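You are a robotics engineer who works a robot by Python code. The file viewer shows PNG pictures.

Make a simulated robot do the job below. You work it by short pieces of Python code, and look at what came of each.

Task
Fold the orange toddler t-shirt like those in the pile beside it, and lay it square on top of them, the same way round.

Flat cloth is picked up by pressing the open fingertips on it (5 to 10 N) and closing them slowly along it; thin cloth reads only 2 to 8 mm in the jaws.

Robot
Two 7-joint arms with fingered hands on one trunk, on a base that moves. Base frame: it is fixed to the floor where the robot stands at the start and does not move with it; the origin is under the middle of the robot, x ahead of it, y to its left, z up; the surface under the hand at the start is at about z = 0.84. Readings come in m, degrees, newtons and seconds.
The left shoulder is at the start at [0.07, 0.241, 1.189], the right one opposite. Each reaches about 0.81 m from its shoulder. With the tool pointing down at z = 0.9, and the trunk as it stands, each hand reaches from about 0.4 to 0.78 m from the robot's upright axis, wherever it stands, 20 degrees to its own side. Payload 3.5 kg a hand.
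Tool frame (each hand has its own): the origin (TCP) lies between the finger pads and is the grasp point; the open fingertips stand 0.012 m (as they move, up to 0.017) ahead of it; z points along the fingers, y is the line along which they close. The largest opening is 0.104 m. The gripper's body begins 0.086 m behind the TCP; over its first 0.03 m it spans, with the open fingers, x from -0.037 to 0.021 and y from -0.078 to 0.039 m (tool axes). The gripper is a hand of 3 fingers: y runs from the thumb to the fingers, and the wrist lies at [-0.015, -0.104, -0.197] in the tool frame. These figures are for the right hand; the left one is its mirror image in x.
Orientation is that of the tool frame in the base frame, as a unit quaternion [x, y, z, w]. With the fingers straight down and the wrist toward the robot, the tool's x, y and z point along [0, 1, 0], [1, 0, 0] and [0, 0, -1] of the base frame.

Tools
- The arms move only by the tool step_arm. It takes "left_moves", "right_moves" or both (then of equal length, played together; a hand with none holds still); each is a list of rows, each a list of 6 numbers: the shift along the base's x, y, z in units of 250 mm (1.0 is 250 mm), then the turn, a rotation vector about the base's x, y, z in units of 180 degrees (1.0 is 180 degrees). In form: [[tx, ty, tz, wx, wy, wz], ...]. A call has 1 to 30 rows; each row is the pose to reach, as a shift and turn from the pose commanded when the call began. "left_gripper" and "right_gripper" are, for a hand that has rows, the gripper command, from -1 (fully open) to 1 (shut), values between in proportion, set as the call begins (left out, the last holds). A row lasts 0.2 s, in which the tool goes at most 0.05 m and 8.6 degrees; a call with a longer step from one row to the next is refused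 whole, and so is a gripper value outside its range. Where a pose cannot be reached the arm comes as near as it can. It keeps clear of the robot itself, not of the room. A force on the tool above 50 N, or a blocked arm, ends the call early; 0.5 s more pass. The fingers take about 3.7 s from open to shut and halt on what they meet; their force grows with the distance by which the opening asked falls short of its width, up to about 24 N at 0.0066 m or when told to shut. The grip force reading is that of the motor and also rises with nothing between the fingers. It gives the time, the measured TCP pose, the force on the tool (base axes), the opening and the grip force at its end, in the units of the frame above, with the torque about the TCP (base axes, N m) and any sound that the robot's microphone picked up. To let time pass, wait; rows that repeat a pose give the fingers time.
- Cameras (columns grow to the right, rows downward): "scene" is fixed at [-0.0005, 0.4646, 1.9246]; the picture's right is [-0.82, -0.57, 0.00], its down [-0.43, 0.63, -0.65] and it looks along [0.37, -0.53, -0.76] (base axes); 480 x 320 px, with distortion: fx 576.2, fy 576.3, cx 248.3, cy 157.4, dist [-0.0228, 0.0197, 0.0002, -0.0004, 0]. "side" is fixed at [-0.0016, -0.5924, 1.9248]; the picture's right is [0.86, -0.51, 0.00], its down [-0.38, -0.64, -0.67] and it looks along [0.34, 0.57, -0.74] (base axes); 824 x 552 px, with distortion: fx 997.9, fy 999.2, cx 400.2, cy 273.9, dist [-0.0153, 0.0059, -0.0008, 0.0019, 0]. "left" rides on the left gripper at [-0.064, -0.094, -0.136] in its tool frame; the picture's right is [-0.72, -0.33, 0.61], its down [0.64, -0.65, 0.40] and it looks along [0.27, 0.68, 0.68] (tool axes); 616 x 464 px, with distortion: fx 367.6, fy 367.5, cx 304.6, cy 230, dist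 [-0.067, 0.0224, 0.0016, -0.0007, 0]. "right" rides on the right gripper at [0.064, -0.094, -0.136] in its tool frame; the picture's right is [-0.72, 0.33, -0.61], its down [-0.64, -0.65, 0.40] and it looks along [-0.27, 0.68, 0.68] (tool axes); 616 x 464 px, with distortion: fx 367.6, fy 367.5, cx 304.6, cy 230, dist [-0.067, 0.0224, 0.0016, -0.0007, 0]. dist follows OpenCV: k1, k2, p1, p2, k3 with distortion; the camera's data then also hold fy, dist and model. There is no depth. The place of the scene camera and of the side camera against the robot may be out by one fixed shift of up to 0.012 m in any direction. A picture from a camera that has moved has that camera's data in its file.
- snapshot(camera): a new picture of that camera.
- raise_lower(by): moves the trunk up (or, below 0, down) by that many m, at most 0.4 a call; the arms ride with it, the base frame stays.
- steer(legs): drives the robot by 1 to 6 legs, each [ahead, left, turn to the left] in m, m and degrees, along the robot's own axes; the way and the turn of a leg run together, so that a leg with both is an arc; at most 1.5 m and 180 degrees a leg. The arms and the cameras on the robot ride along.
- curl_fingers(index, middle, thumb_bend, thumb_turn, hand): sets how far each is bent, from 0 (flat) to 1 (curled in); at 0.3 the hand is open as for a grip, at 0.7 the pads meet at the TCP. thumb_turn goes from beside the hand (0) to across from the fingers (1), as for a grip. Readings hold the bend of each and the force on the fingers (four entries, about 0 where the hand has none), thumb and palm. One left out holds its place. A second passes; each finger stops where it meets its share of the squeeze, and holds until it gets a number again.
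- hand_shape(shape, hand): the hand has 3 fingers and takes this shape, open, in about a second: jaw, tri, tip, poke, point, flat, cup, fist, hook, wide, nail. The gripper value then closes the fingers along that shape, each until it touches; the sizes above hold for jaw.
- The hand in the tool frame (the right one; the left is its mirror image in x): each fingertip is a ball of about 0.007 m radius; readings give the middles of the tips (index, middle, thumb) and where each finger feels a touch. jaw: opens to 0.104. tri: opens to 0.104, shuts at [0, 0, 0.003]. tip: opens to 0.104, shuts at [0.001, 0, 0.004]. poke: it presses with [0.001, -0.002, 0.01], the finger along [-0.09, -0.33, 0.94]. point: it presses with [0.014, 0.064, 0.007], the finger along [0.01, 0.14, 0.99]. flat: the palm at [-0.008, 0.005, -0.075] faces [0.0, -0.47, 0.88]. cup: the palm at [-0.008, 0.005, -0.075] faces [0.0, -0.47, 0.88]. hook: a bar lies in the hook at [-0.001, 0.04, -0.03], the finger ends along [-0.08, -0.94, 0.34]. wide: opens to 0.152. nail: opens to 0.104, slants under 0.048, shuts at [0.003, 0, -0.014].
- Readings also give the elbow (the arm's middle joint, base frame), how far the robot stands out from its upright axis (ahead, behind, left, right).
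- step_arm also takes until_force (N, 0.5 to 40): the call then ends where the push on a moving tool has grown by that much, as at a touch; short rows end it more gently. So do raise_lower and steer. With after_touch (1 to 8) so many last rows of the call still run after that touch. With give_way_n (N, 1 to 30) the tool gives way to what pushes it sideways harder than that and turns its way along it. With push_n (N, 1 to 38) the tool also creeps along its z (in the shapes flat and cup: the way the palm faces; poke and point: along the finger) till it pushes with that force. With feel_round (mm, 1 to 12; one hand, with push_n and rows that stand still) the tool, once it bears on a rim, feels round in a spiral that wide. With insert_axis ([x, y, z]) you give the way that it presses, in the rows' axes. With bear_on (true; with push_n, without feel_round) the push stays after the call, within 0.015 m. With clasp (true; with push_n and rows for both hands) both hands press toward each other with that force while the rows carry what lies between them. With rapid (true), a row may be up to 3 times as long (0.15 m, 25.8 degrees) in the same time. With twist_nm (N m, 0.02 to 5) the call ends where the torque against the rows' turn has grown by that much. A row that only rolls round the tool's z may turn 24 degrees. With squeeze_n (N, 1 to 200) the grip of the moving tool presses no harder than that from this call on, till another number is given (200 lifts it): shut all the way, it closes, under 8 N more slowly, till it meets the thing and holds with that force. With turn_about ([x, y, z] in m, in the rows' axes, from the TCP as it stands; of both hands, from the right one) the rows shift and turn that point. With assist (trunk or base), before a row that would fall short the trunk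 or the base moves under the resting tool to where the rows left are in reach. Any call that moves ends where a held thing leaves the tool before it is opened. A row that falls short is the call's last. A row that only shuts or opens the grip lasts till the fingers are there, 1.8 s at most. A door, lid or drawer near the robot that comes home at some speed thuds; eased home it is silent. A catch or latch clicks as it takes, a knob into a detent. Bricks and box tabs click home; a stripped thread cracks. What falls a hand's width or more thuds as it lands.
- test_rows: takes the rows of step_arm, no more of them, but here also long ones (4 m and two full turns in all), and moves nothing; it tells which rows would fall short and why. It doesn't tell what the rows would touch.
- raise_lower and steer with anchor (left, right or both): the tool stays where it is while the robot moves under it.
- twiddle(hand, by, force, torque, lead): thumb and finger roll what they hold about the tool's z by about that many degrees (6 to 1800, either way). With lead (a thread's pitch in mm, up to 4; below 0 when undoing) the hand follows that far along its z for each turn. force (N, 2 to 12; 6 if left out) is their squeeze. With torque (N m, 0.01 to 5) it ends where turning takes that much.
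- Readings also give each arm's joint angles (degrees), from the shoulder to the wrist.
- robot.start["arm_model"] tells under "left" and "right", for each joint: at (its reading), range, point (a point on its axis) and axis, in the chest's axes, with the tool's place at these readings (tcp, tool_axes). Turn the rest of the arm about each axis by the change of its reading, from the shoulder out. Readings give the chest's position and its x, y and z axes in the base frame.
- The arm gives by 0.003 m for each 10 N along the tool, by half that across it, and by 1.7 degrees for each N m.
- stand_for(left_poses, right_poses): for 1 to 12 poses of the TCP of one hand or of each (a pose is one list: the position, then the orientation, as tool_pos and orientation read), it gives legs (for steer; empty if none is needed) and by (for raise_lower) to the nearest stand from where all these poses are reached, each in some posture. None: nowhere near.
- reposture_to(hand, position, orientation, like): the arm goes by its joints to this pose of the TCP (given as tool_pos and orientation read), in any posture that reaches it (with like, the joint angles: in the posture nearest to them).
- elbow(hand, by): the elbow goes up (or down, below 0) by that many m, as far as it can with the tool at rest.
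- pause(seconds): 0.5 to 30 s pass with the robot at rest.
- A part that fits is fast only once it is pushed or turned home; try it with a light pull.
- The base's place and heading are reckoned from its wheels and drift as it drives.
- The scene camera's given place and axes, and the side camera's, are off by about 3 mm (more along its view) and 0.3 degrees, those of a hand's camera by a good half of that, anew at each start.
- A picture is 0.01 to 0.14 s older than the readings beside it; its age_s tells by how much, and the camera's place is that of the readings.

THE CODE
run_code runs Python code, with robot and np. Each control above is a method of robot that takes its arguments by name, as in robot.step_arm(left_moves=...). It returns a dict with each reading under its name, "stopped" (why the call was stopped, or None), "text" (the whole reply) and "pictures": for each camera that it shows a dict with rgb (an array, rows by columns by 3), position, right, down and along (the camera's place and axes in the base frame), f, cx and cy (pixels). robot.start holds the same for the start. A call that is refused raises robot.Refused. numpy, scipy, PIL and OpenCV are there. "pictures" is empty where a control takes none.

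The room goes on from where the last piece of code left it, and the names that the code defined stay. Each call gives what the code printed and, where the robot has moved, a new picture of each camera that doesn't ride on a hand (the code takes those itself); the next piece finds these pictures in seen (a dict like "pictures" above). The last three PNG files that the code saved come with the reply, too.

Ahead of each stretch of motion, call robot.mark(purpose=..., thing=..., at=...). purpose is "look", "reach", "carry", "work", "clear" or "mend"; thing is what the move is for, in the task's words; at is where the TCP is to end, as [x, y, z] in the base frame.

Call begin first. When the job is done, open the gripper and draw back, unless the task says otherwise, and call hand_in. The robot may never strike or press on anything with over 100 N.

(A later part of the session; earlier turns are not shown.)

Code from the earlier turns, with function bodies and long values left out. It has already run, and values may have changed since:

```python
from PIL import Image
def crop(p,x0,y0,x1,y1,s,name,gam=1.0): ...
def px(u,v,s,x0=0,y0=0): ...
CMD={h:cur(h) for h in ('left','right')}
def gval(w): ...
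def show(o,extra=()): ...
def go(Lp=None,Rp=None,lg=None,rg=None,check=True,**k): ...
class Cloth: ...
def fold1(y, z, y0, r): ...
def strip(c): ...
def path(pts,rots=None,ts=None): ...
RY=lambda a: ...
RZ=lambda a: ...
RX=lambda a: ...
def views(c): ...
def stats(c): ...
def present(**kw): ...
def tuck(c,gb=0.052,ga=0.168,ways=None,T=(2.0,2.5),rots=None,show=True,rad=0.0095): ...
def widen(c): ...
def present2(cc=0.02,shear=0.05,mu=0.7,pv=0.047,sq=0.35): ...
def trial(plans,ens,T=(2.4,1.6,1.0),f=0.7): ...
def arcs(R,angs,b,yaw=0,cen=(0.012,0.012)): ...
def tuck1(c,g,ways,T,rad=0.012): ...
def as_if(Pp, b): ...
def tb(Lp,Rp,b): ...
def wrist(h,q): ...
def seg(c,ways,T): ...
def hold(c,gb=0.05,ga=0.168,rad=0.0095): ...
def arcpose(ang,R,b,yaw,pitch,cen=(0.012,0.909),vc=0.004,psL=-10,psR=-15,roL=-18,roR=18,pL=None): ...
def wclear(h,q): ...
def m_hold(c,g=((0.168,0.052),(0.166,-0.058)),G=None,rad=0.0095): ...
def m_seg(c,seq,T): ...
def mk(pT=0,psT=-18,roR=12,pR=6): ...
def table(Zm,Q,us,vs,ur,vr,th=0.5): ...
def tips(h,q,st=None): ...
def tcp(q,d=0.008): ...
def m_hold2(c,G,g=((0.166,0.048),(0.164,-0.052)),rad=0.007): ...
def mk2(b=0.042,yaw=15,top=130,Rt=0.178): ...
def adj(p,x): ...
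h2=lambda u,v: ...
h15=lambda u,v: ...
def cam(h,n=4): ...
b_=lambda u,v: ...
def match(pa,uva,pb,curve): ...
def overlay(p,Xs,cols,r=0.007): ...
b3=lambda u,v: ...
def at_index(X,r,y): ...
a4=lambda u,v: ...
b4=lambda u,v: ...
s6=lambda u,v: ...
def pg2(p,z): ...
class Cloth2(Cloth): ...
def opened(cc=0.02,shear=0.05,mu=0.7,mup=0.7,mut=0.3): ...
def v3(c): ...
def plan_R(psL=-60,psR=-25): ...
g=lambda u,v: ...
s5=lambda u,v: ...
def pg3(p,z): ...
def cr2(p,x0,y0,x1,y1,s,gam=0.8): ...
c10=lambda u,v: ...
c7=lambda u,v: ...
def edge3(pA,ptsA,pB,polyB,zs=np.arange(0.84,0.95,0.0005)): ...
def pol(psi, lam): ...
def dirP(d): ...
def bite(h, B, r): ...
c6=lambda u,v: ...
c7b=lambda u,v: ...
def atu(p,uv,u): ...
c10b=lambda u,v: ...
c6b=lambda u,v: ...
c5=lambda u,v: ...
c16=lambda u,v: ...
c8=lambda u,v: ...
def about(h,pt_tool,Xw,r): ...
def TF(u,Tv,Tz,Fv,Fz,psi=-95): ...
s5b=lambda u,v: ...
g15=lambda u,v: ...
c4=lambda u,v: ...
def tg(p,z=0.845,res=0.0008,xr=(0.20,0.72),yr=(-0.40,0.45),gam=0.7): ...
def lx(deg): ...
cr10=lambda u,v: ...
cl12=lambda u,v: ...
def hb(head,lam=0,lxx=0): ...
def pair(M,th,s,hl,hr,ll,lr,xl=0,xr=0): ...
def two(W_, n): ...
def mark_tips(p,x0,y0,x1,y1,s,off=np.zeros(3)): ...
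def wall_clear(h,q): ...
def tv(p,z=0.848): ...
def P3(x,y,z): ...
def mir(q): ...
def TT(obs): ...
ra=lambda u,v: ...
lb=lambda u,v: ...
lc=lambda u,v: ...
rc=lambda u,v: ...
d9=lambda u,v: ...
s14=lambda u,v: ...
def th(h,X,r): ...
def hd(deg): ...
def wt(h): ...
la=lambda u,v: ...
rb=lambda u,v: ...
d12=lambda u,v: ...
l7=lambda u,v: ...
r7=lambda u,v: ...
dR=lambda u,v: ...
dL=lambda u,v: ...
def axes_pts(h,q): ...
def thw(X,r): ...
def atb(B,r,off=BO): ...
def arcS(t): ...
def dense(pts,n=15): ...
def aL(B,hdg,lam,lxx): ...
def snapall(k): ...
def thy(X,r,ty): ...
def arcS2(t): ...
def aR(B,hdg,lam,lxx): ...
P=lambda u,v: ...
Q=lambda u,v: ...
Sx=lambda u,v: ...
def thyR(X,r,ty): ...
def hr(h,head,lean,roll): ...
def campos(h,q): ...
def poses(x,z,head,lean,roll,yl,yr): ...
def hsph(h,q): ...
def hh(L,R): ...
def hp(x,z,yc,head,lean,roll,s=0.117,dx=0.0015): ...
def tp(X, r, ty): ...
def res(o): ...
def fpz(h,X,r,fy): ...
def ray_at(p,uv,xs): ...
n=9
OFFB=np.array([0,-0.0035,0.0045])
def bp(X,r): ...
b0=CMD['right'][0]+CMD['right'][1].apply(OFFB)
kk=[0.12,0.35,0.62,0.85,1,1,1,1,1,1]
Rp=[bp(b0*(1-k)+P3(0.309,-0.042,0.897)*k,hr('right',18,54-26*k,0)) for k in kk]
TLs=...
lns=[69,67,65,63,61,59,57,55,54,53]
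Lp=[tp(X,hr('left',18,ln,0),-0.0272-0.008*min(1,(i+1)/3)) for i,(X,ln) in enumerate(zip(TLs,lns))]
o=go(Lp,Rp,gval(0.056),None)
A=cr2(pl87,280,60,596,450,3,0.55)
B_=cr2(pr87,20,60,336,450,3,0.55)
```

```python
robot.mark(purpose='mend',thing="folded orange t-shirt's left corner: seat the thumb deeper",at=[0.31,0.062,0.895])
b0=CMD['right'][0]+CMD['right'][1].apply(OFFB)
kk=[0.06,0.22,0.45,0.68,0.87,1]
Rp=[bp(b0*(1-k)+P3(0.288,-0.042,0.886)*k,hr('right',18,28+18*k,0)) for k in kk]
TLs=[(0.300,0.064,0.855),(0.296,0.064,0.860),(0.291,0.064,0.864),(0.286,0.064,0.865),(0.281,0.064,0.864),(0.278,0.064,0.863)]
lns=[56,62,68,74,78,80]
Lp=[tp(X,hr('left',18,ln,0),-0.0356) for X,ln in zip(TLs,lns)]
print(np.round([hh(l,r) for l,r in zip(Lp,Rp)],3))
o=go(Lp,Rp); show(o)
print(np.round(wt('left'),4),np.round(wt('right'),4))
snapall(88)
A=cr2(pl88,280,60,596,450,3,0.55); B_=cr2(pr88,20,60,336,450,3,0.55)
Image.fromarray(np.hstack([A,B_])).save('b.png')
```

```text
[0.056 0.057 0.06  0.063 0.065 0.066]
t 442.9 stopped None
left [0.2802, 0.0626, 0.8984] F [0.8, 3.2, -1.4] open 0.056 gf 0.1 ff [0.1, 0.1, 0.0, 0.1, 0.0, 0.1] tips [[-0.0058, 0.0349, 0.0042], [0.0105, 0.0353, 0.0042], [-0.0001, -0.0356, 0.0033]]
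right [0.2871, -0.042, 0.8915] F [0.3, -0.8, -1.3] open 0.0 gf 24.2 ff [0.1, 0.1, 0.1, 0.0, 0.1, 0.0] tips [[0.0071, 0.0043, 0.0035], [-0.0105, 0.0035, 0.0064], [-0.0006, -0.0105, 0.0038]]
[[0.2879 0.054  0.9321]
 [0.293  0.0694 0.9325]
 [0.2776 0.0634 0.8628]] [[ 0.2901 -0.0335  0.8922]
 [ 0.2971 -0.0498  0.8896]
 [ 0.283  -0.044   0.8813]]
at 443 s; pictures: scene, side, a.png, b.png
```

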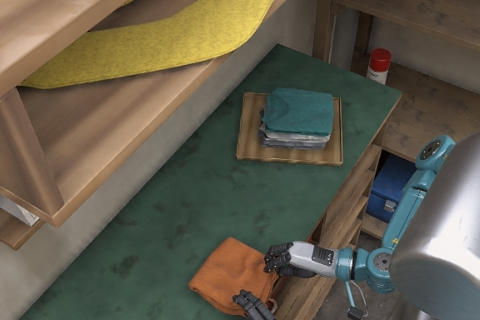

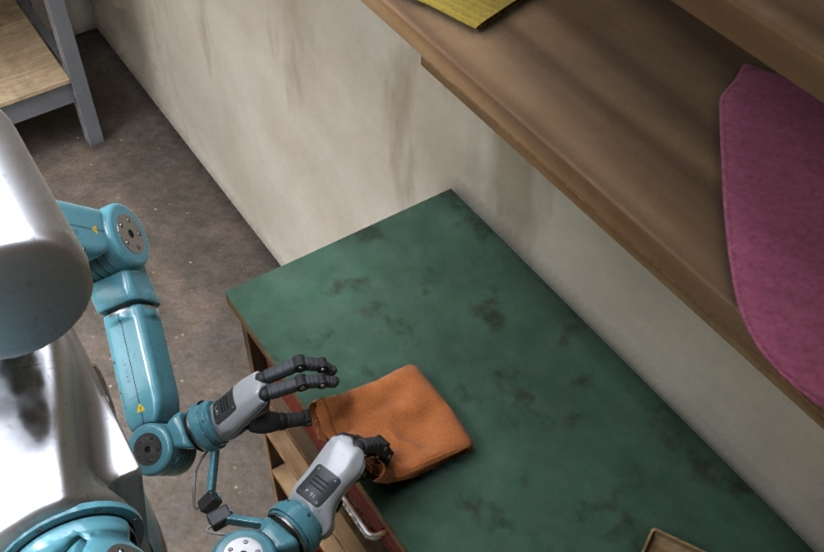

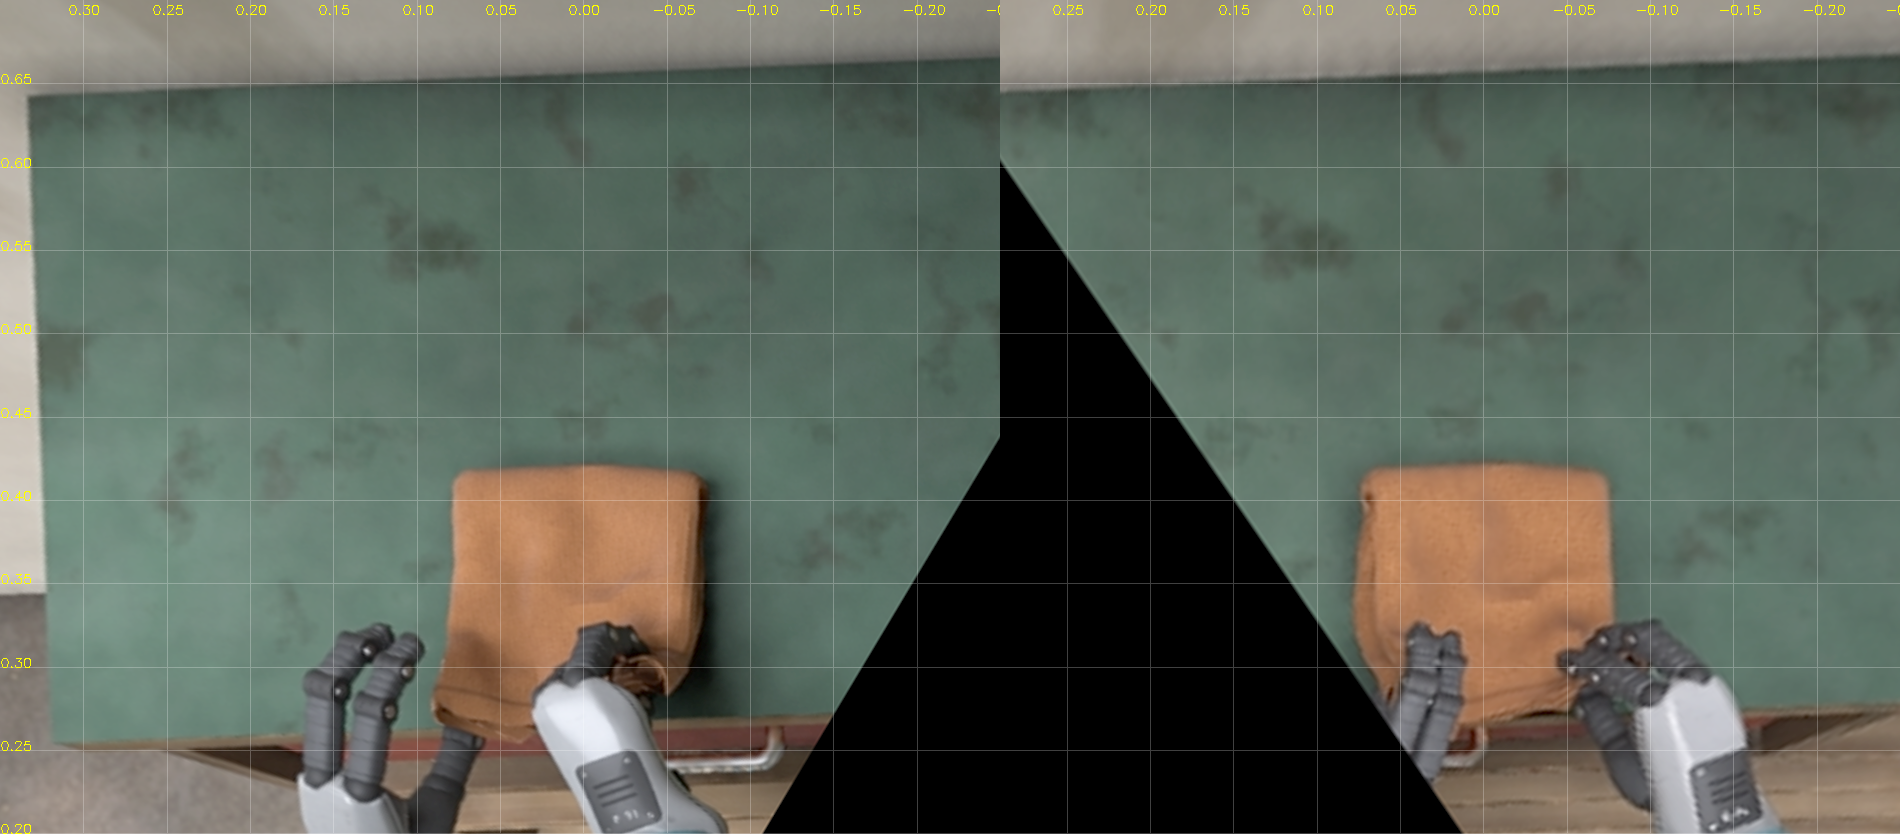

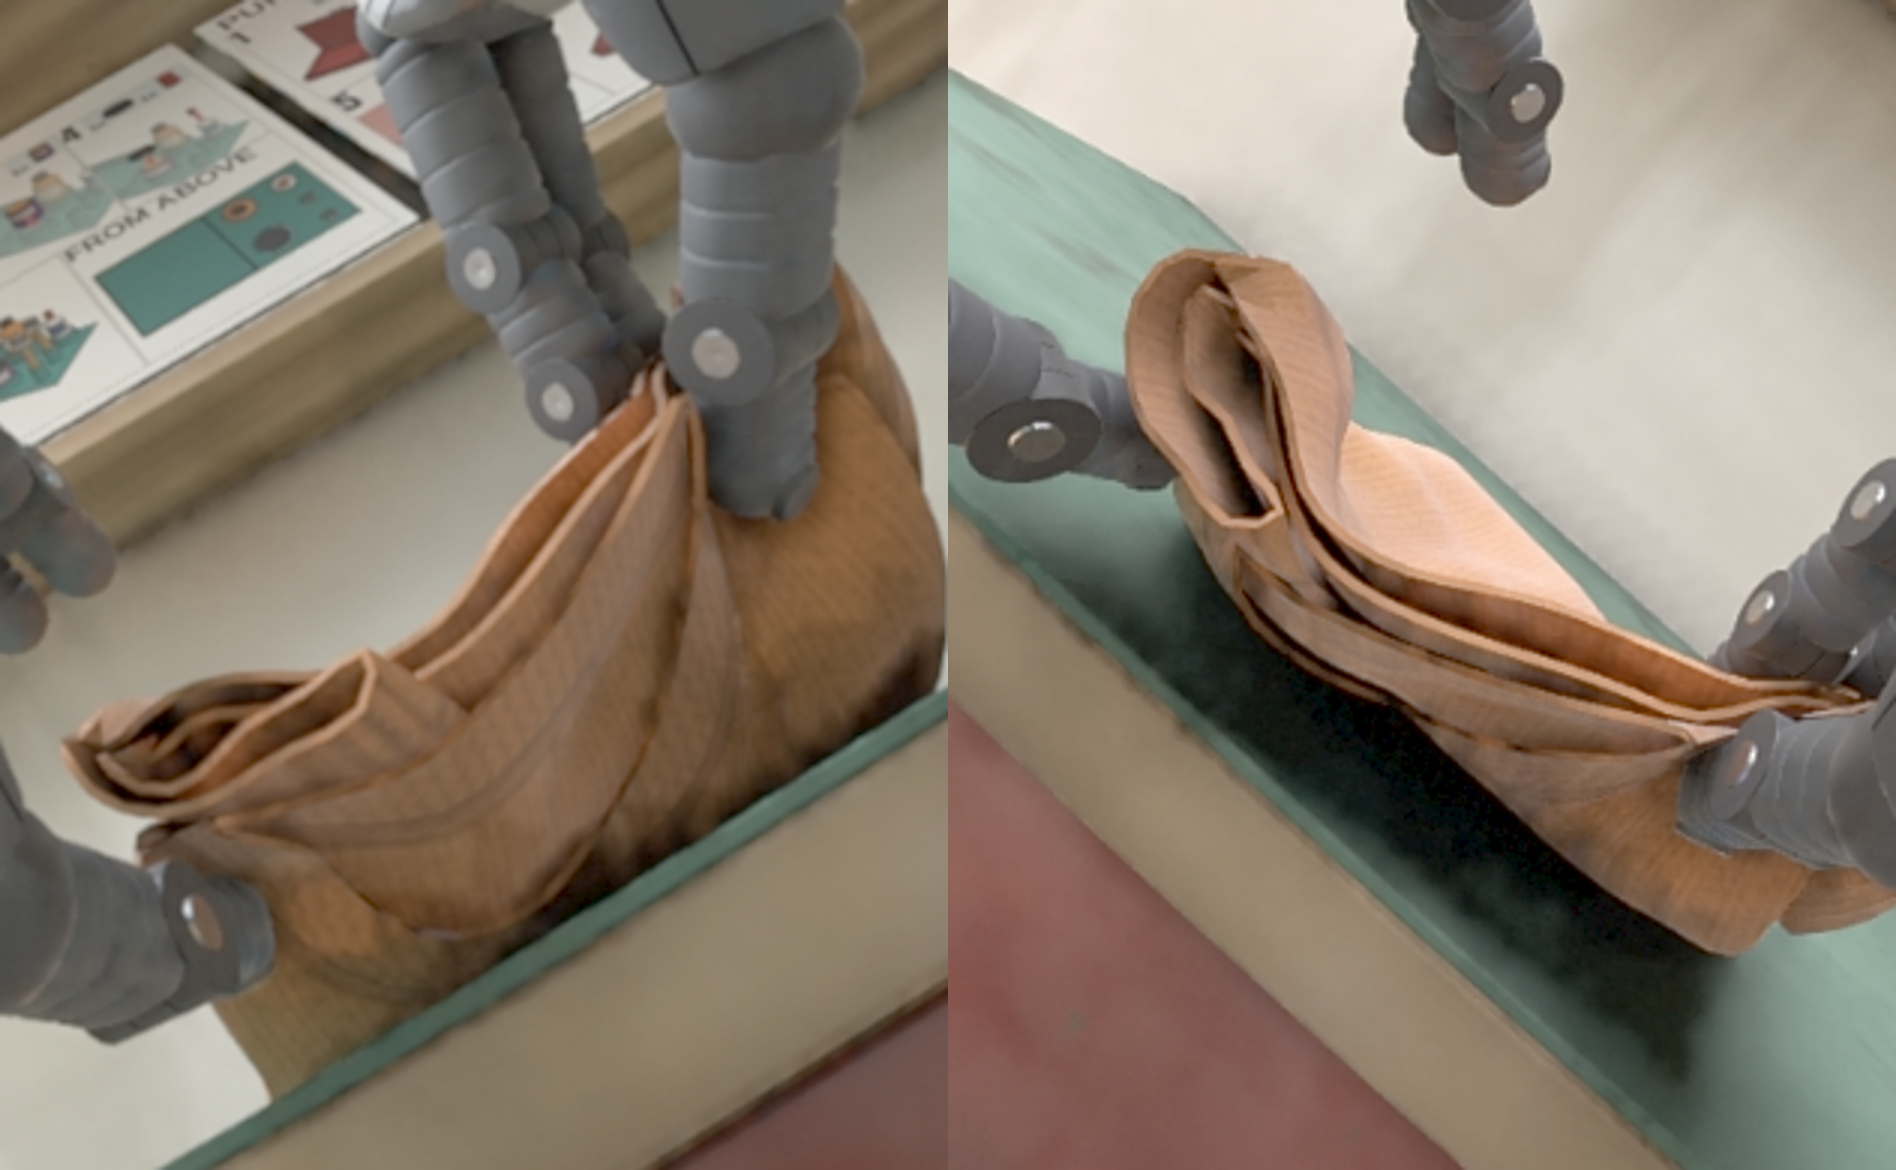

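```python
for nm,l,r in [('Lcollar tip',(215,822),(290,545)),('Lflap corner',(370,652),(332,515)),('Lflap/collar',(470,712),(385,605)),('Lhem fold',(65,748),(267,255)),('Rcollar tip',(682,398),(742,728)),('neck mid',(590,838),(560,747))]:
    print(nm,TT([(pl88,px(*l,3,280,60)),(pr88,px(*r,3,20,60))]))
print('L shoulder edge',ray_at(pl88,px(140,835,3,280,60),[0.26,0.27,0.28]))
print('L side',ray_at(pl88,px(215,1005,3,280,60),[0.29,0.30,0.31]),ray_at(pl88,px(270,1095,3,280,60),[0.31,0.32,0.33]))
crop(S88,180,225,310,320,10,'b.png',0.6)
crop(D88,290,350,480,510,7,'a.png',0.6)
```

```text
Lcollar tip (array([0.268 , 0.0455, 0.8668]), array([0.0104, 0.0104]))
Lflap corner (array([0.2497, 0.0263, 0.8752]), array([0.0003, 0.0003]))
Lflap/collar (array([0.2647, 0.0178, 0.8664]), array([0.0003, 0.0003]))
Lhem fold (array([0.2663, 0.0677, 0.8924]), array([0.0005, 0.0005]))
Rcollar tip (array([ 0.2615, -0.0326,  0.8875]), array([0.001, 0.001]))
neck mid (array([ 0.3306, -0.0033,  0.8508]), array([0.0052, 0.0052]))
L shoulder edge [[0.26, 0.064, 0.874], [0.27, 0.065, 0.877], [0.28, 0.066, 0.88]]
L side [[0.29, 0.069, 0.856], [0.3, 0.07, 0.857], [0.31, 0.071, 0.859]] [[0.31, 0.07, 0.843], [0.32, 0.072, 0.844], [0.33, 0.073, 0.845]]
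at 443 s; pictures: b.png, a.png
```

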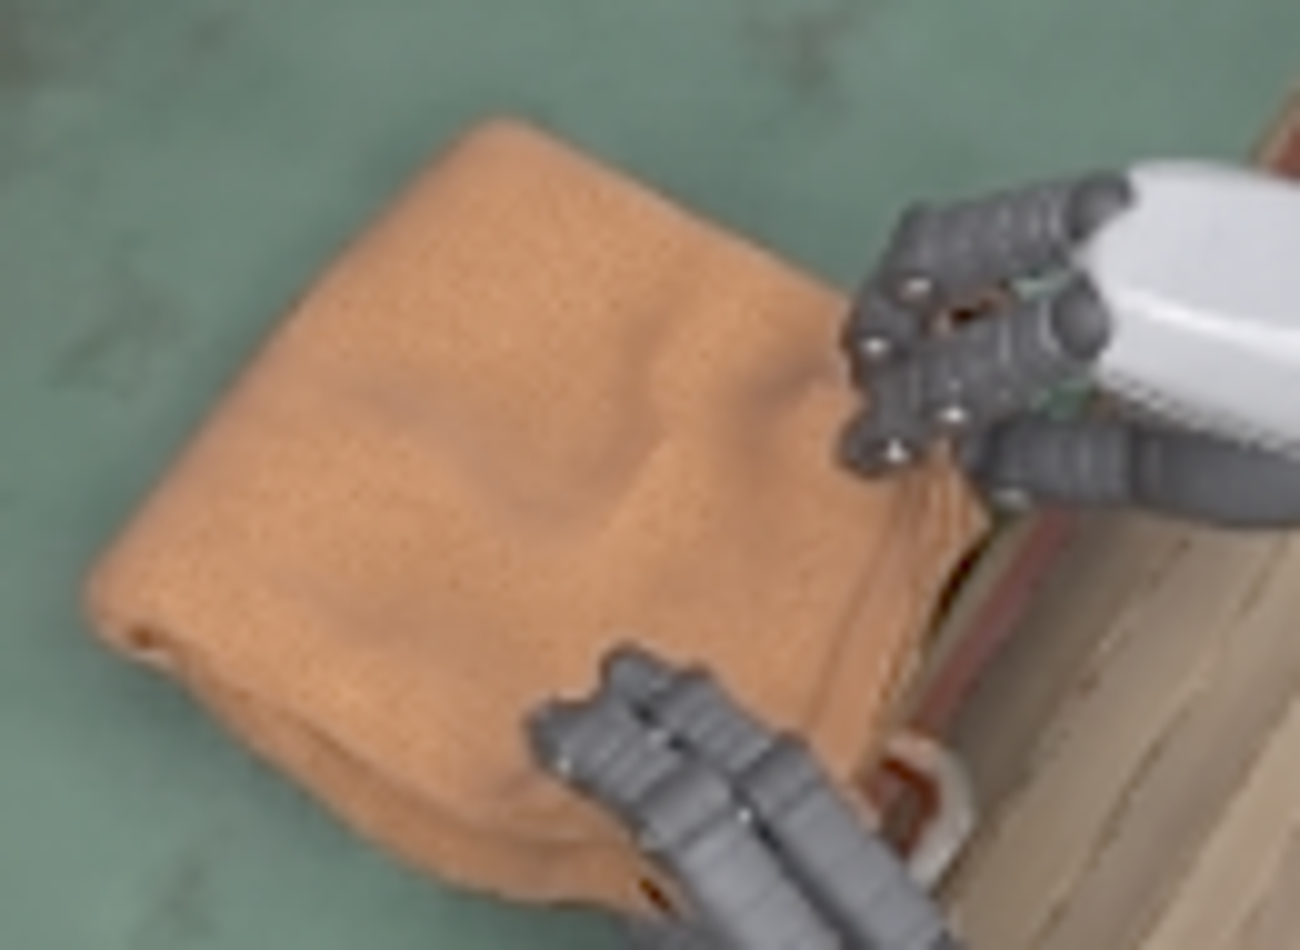

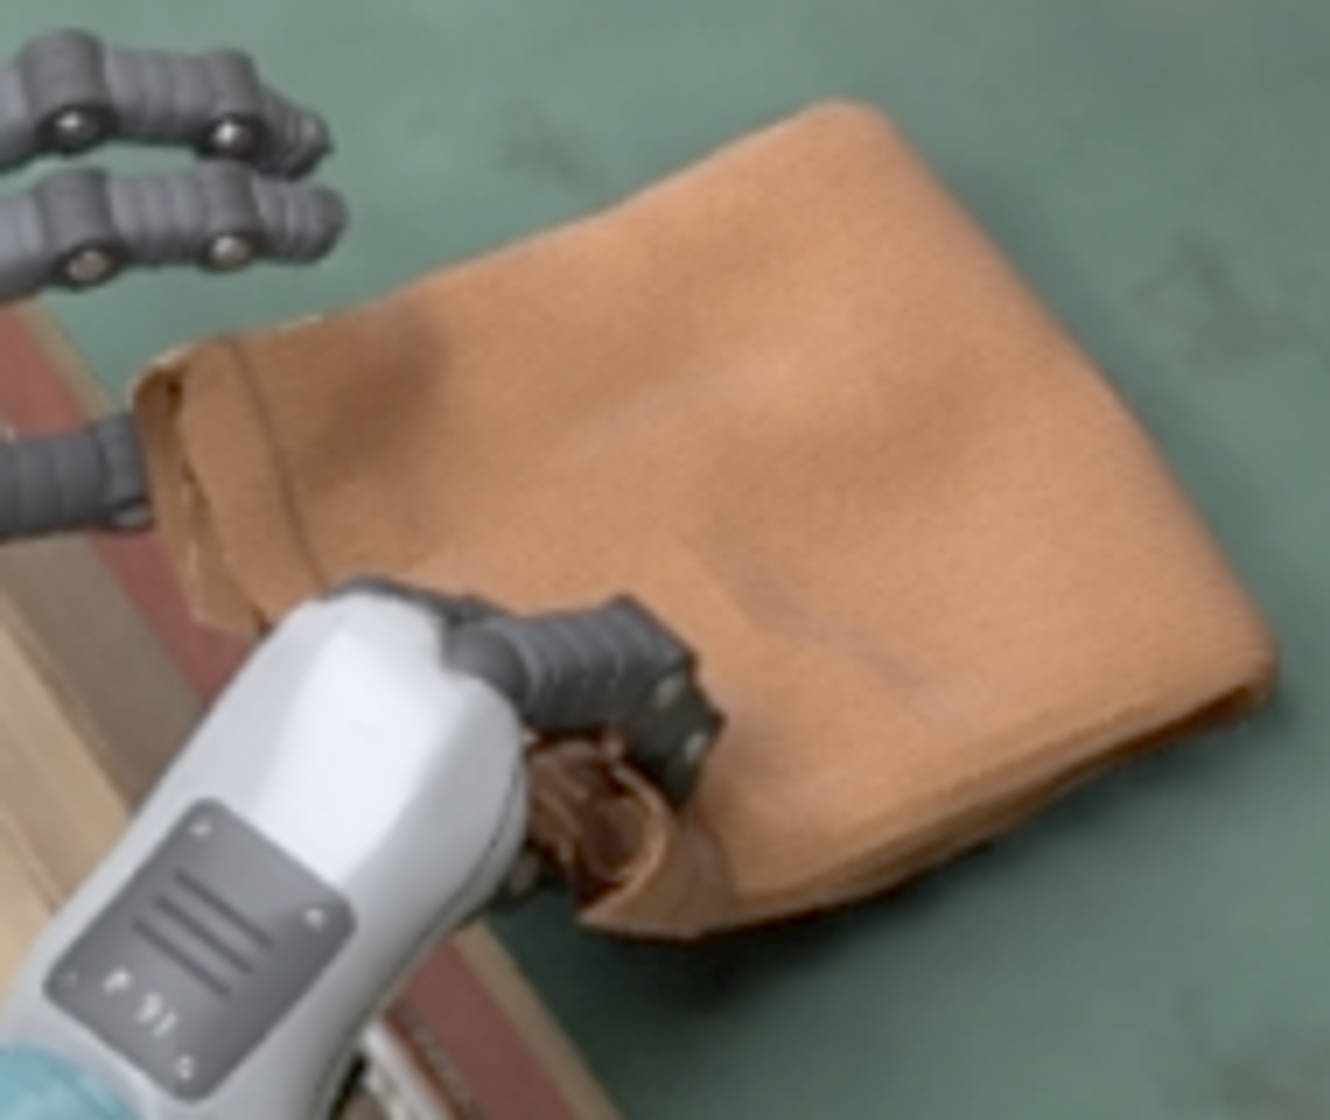

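```python
TLs=[(0.277,0.062,0.861),(0.276,0.060,0.858),(0.276,0.058,0.856),(0.277,0.056,0.854),(0.281,0.054,0.853),(0.287,0.054,0.853),(0.293,0.054,0.853),(0.299,0.054,0.853),(0.303,0.054,0.853)]
hds=[23,30,37,44,49,52,52,52,52]; lns=[78,75,72,69,67,66,66,66,66]
Lp=[tp(X,hr('left',hd_,ln,0),-0.0356) for X,hd_,ln in zip(TLs,hds,lns)]
print(np.round([hh(l,CMD['right']) for l in Lp],3), np.round(wrist('left',Lp[-1]),3), np.round(campos('left',Lp[-1]),3))
o=go(Lp,None); show(o)
print(np.round(wt('left'),4))
snapall(89)
A=cr2(pl89,280,60,596,450,3,0.55); B_=cr2(pr89,20,60,336,450,3,0.55)
Image.fromarray(np.hstack([A,B_])).save('b.png')
```

```text
[0.062 0.058 0.052 0.047 0.042 0.04  0.04  0.041 0.042] [0.185 0.229 0.872] [0.16  0.133 0.856]
t 445.2 stopped None
left [0.3102, 0.0444, 0.8864] F [-1.3, 0.8, -2.8] open 0.056 gf 0.0 ff [0.1, 0.0, 0.0, 0.0, 0.0, 0.0] tips [[-0.0058, 0.0349, 0.0042], [0.0105, 0.0353, 0.0042], [-0.0004, -0.036, 0.0028]]
right [0.2873, -0.0418, 0.8912] F [0.3, -0.5, -1.3] open 0.0 gf 23.9 ff [0.0, 0.0, 0.1, 0.0, 0.1, 0.1] tips [[0.0071, 0.0043, 0.0035], [-0.0105, 0.0035, 0.0064], [-0.0006, -0.0105, 0.0038]]
[[0.3168 0.0267 0.9166]
 [0.3297 0.0367 0.917 ]
 [0.3024 0.0536 0.8524]]
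at 446 s; pictures: scene, side, a.png, b.png
```

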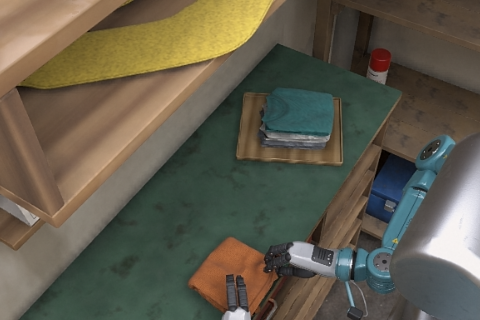

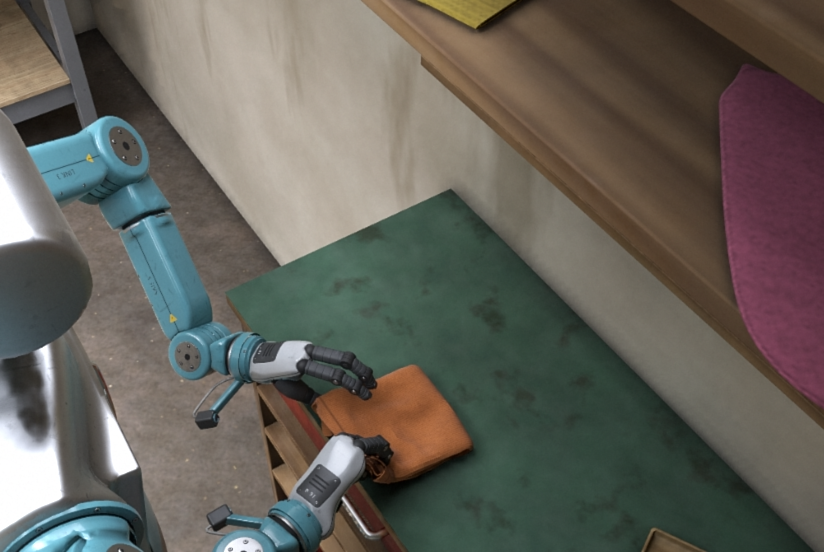

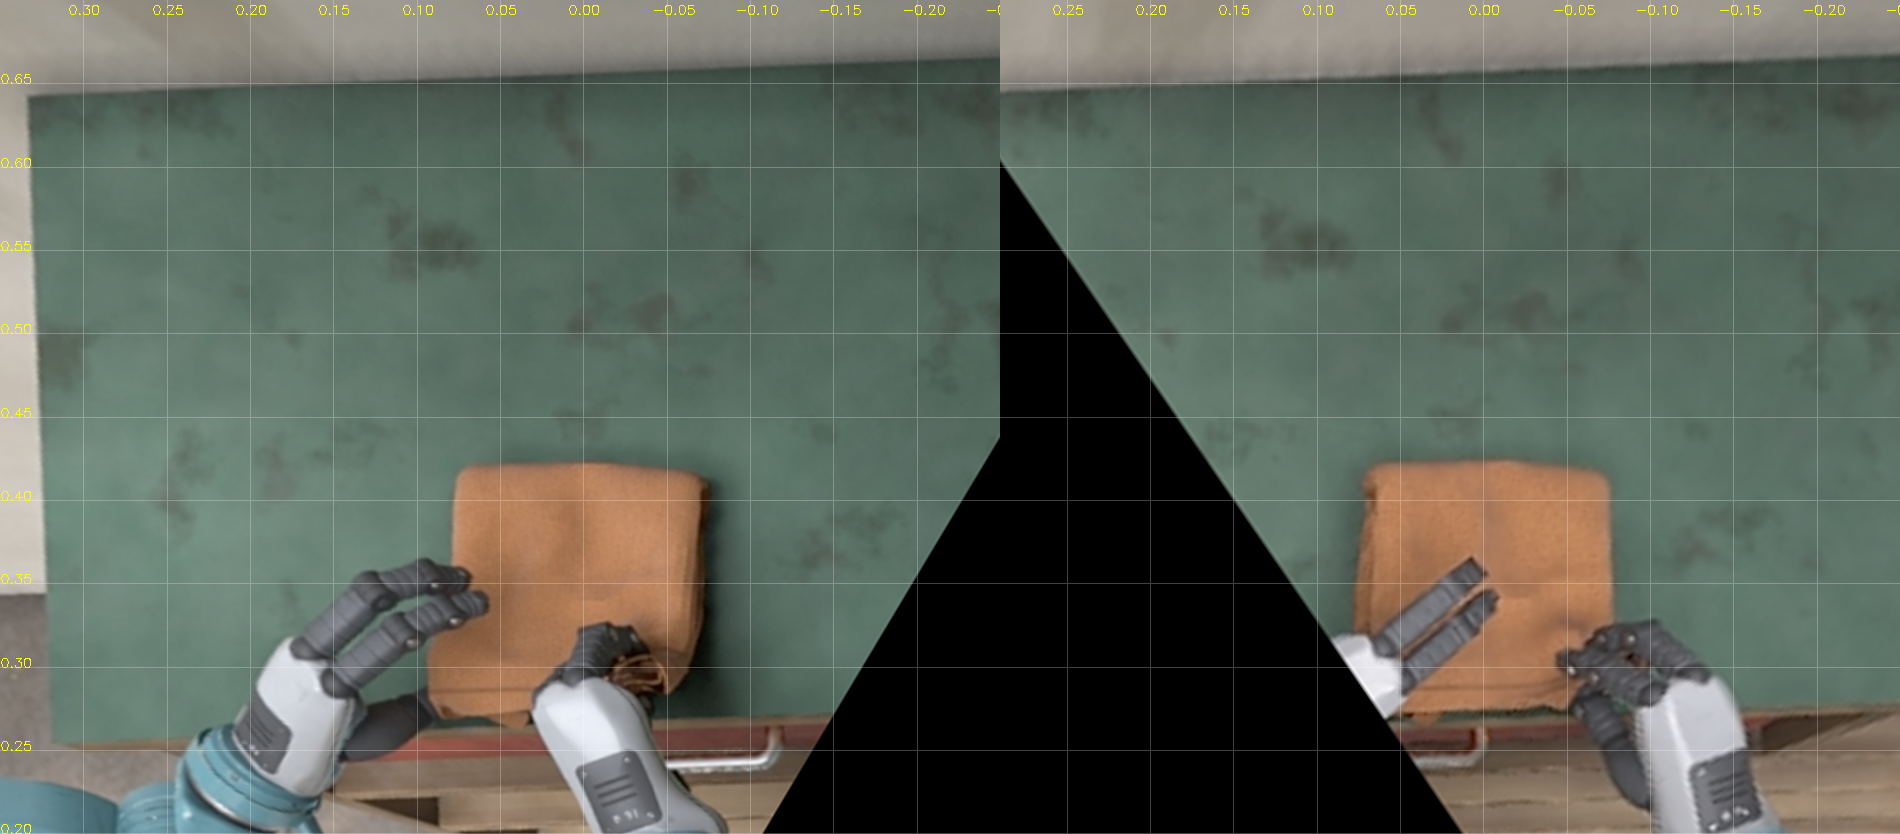

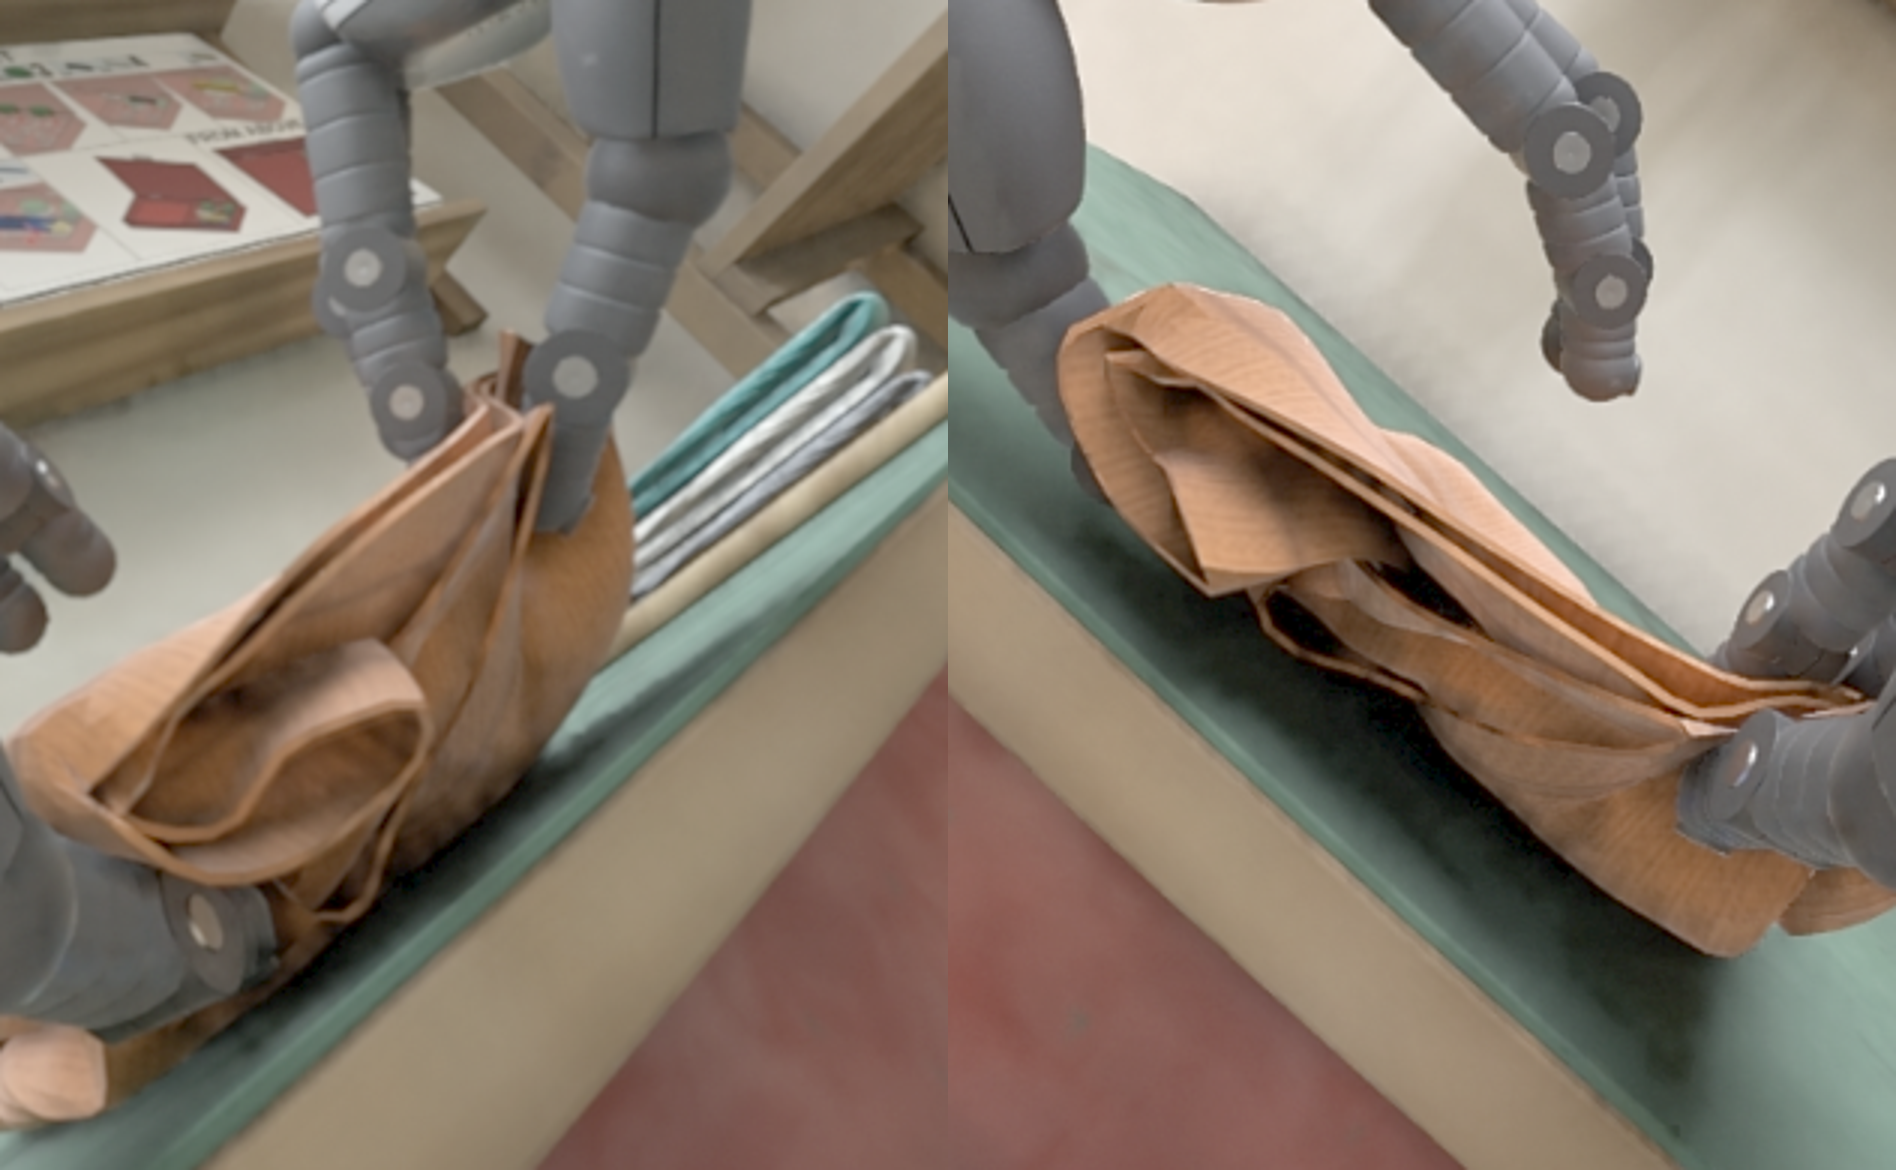

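```python
for nm,l,r in [('Lcollar tip',(280,885),(320,588)),('band loop',(318,918),(316,625)),('band2',(365,910),(345,655)),('Lhem fold',(92,793),(178,315)),('Lflap corner',(425,712),(262,590)),('inner corner',(108,808),(160,352))]:
    print(nm,TT([(pl89,px(*l,3,280,60)),(pr89,px(*r,3,20,60))]))
A=cr2(pl89,230,250,450,464,6,0.45); Image.fromarray(A).save('a.png')
B_=cr2(pr89,30,150,230,330,7,0.45); Image.fromarray(B_).save('b.png')
crop(S89,180,225,310,320,10,'c.png',0.6)
```

```text
Lcollar tip (array([0.3002, 0.0405, 0.8502]), array([0.0012, 0.0012]))
band loop (array([0.3022, 0.0372, 0.8437]), array([0.0008, 0.0008]))
band2 (array([0.303 , 0.0296, 0.8417]), array([0.0005, 0.0005]))
Lhem fold (array([0.2709, 0.0741, 0.8734]), array([0.0018, 0.0018]))
Lflap corner (array([0.2625, 0.0326, 0.8574]), array([0.0008, 0.0008]))
inner corner (array([0.2708, 0.0728, 0.8692]), array([0.0001, 0.0001]))
at 446 s; pictures: a.png, b.png, c.png
```

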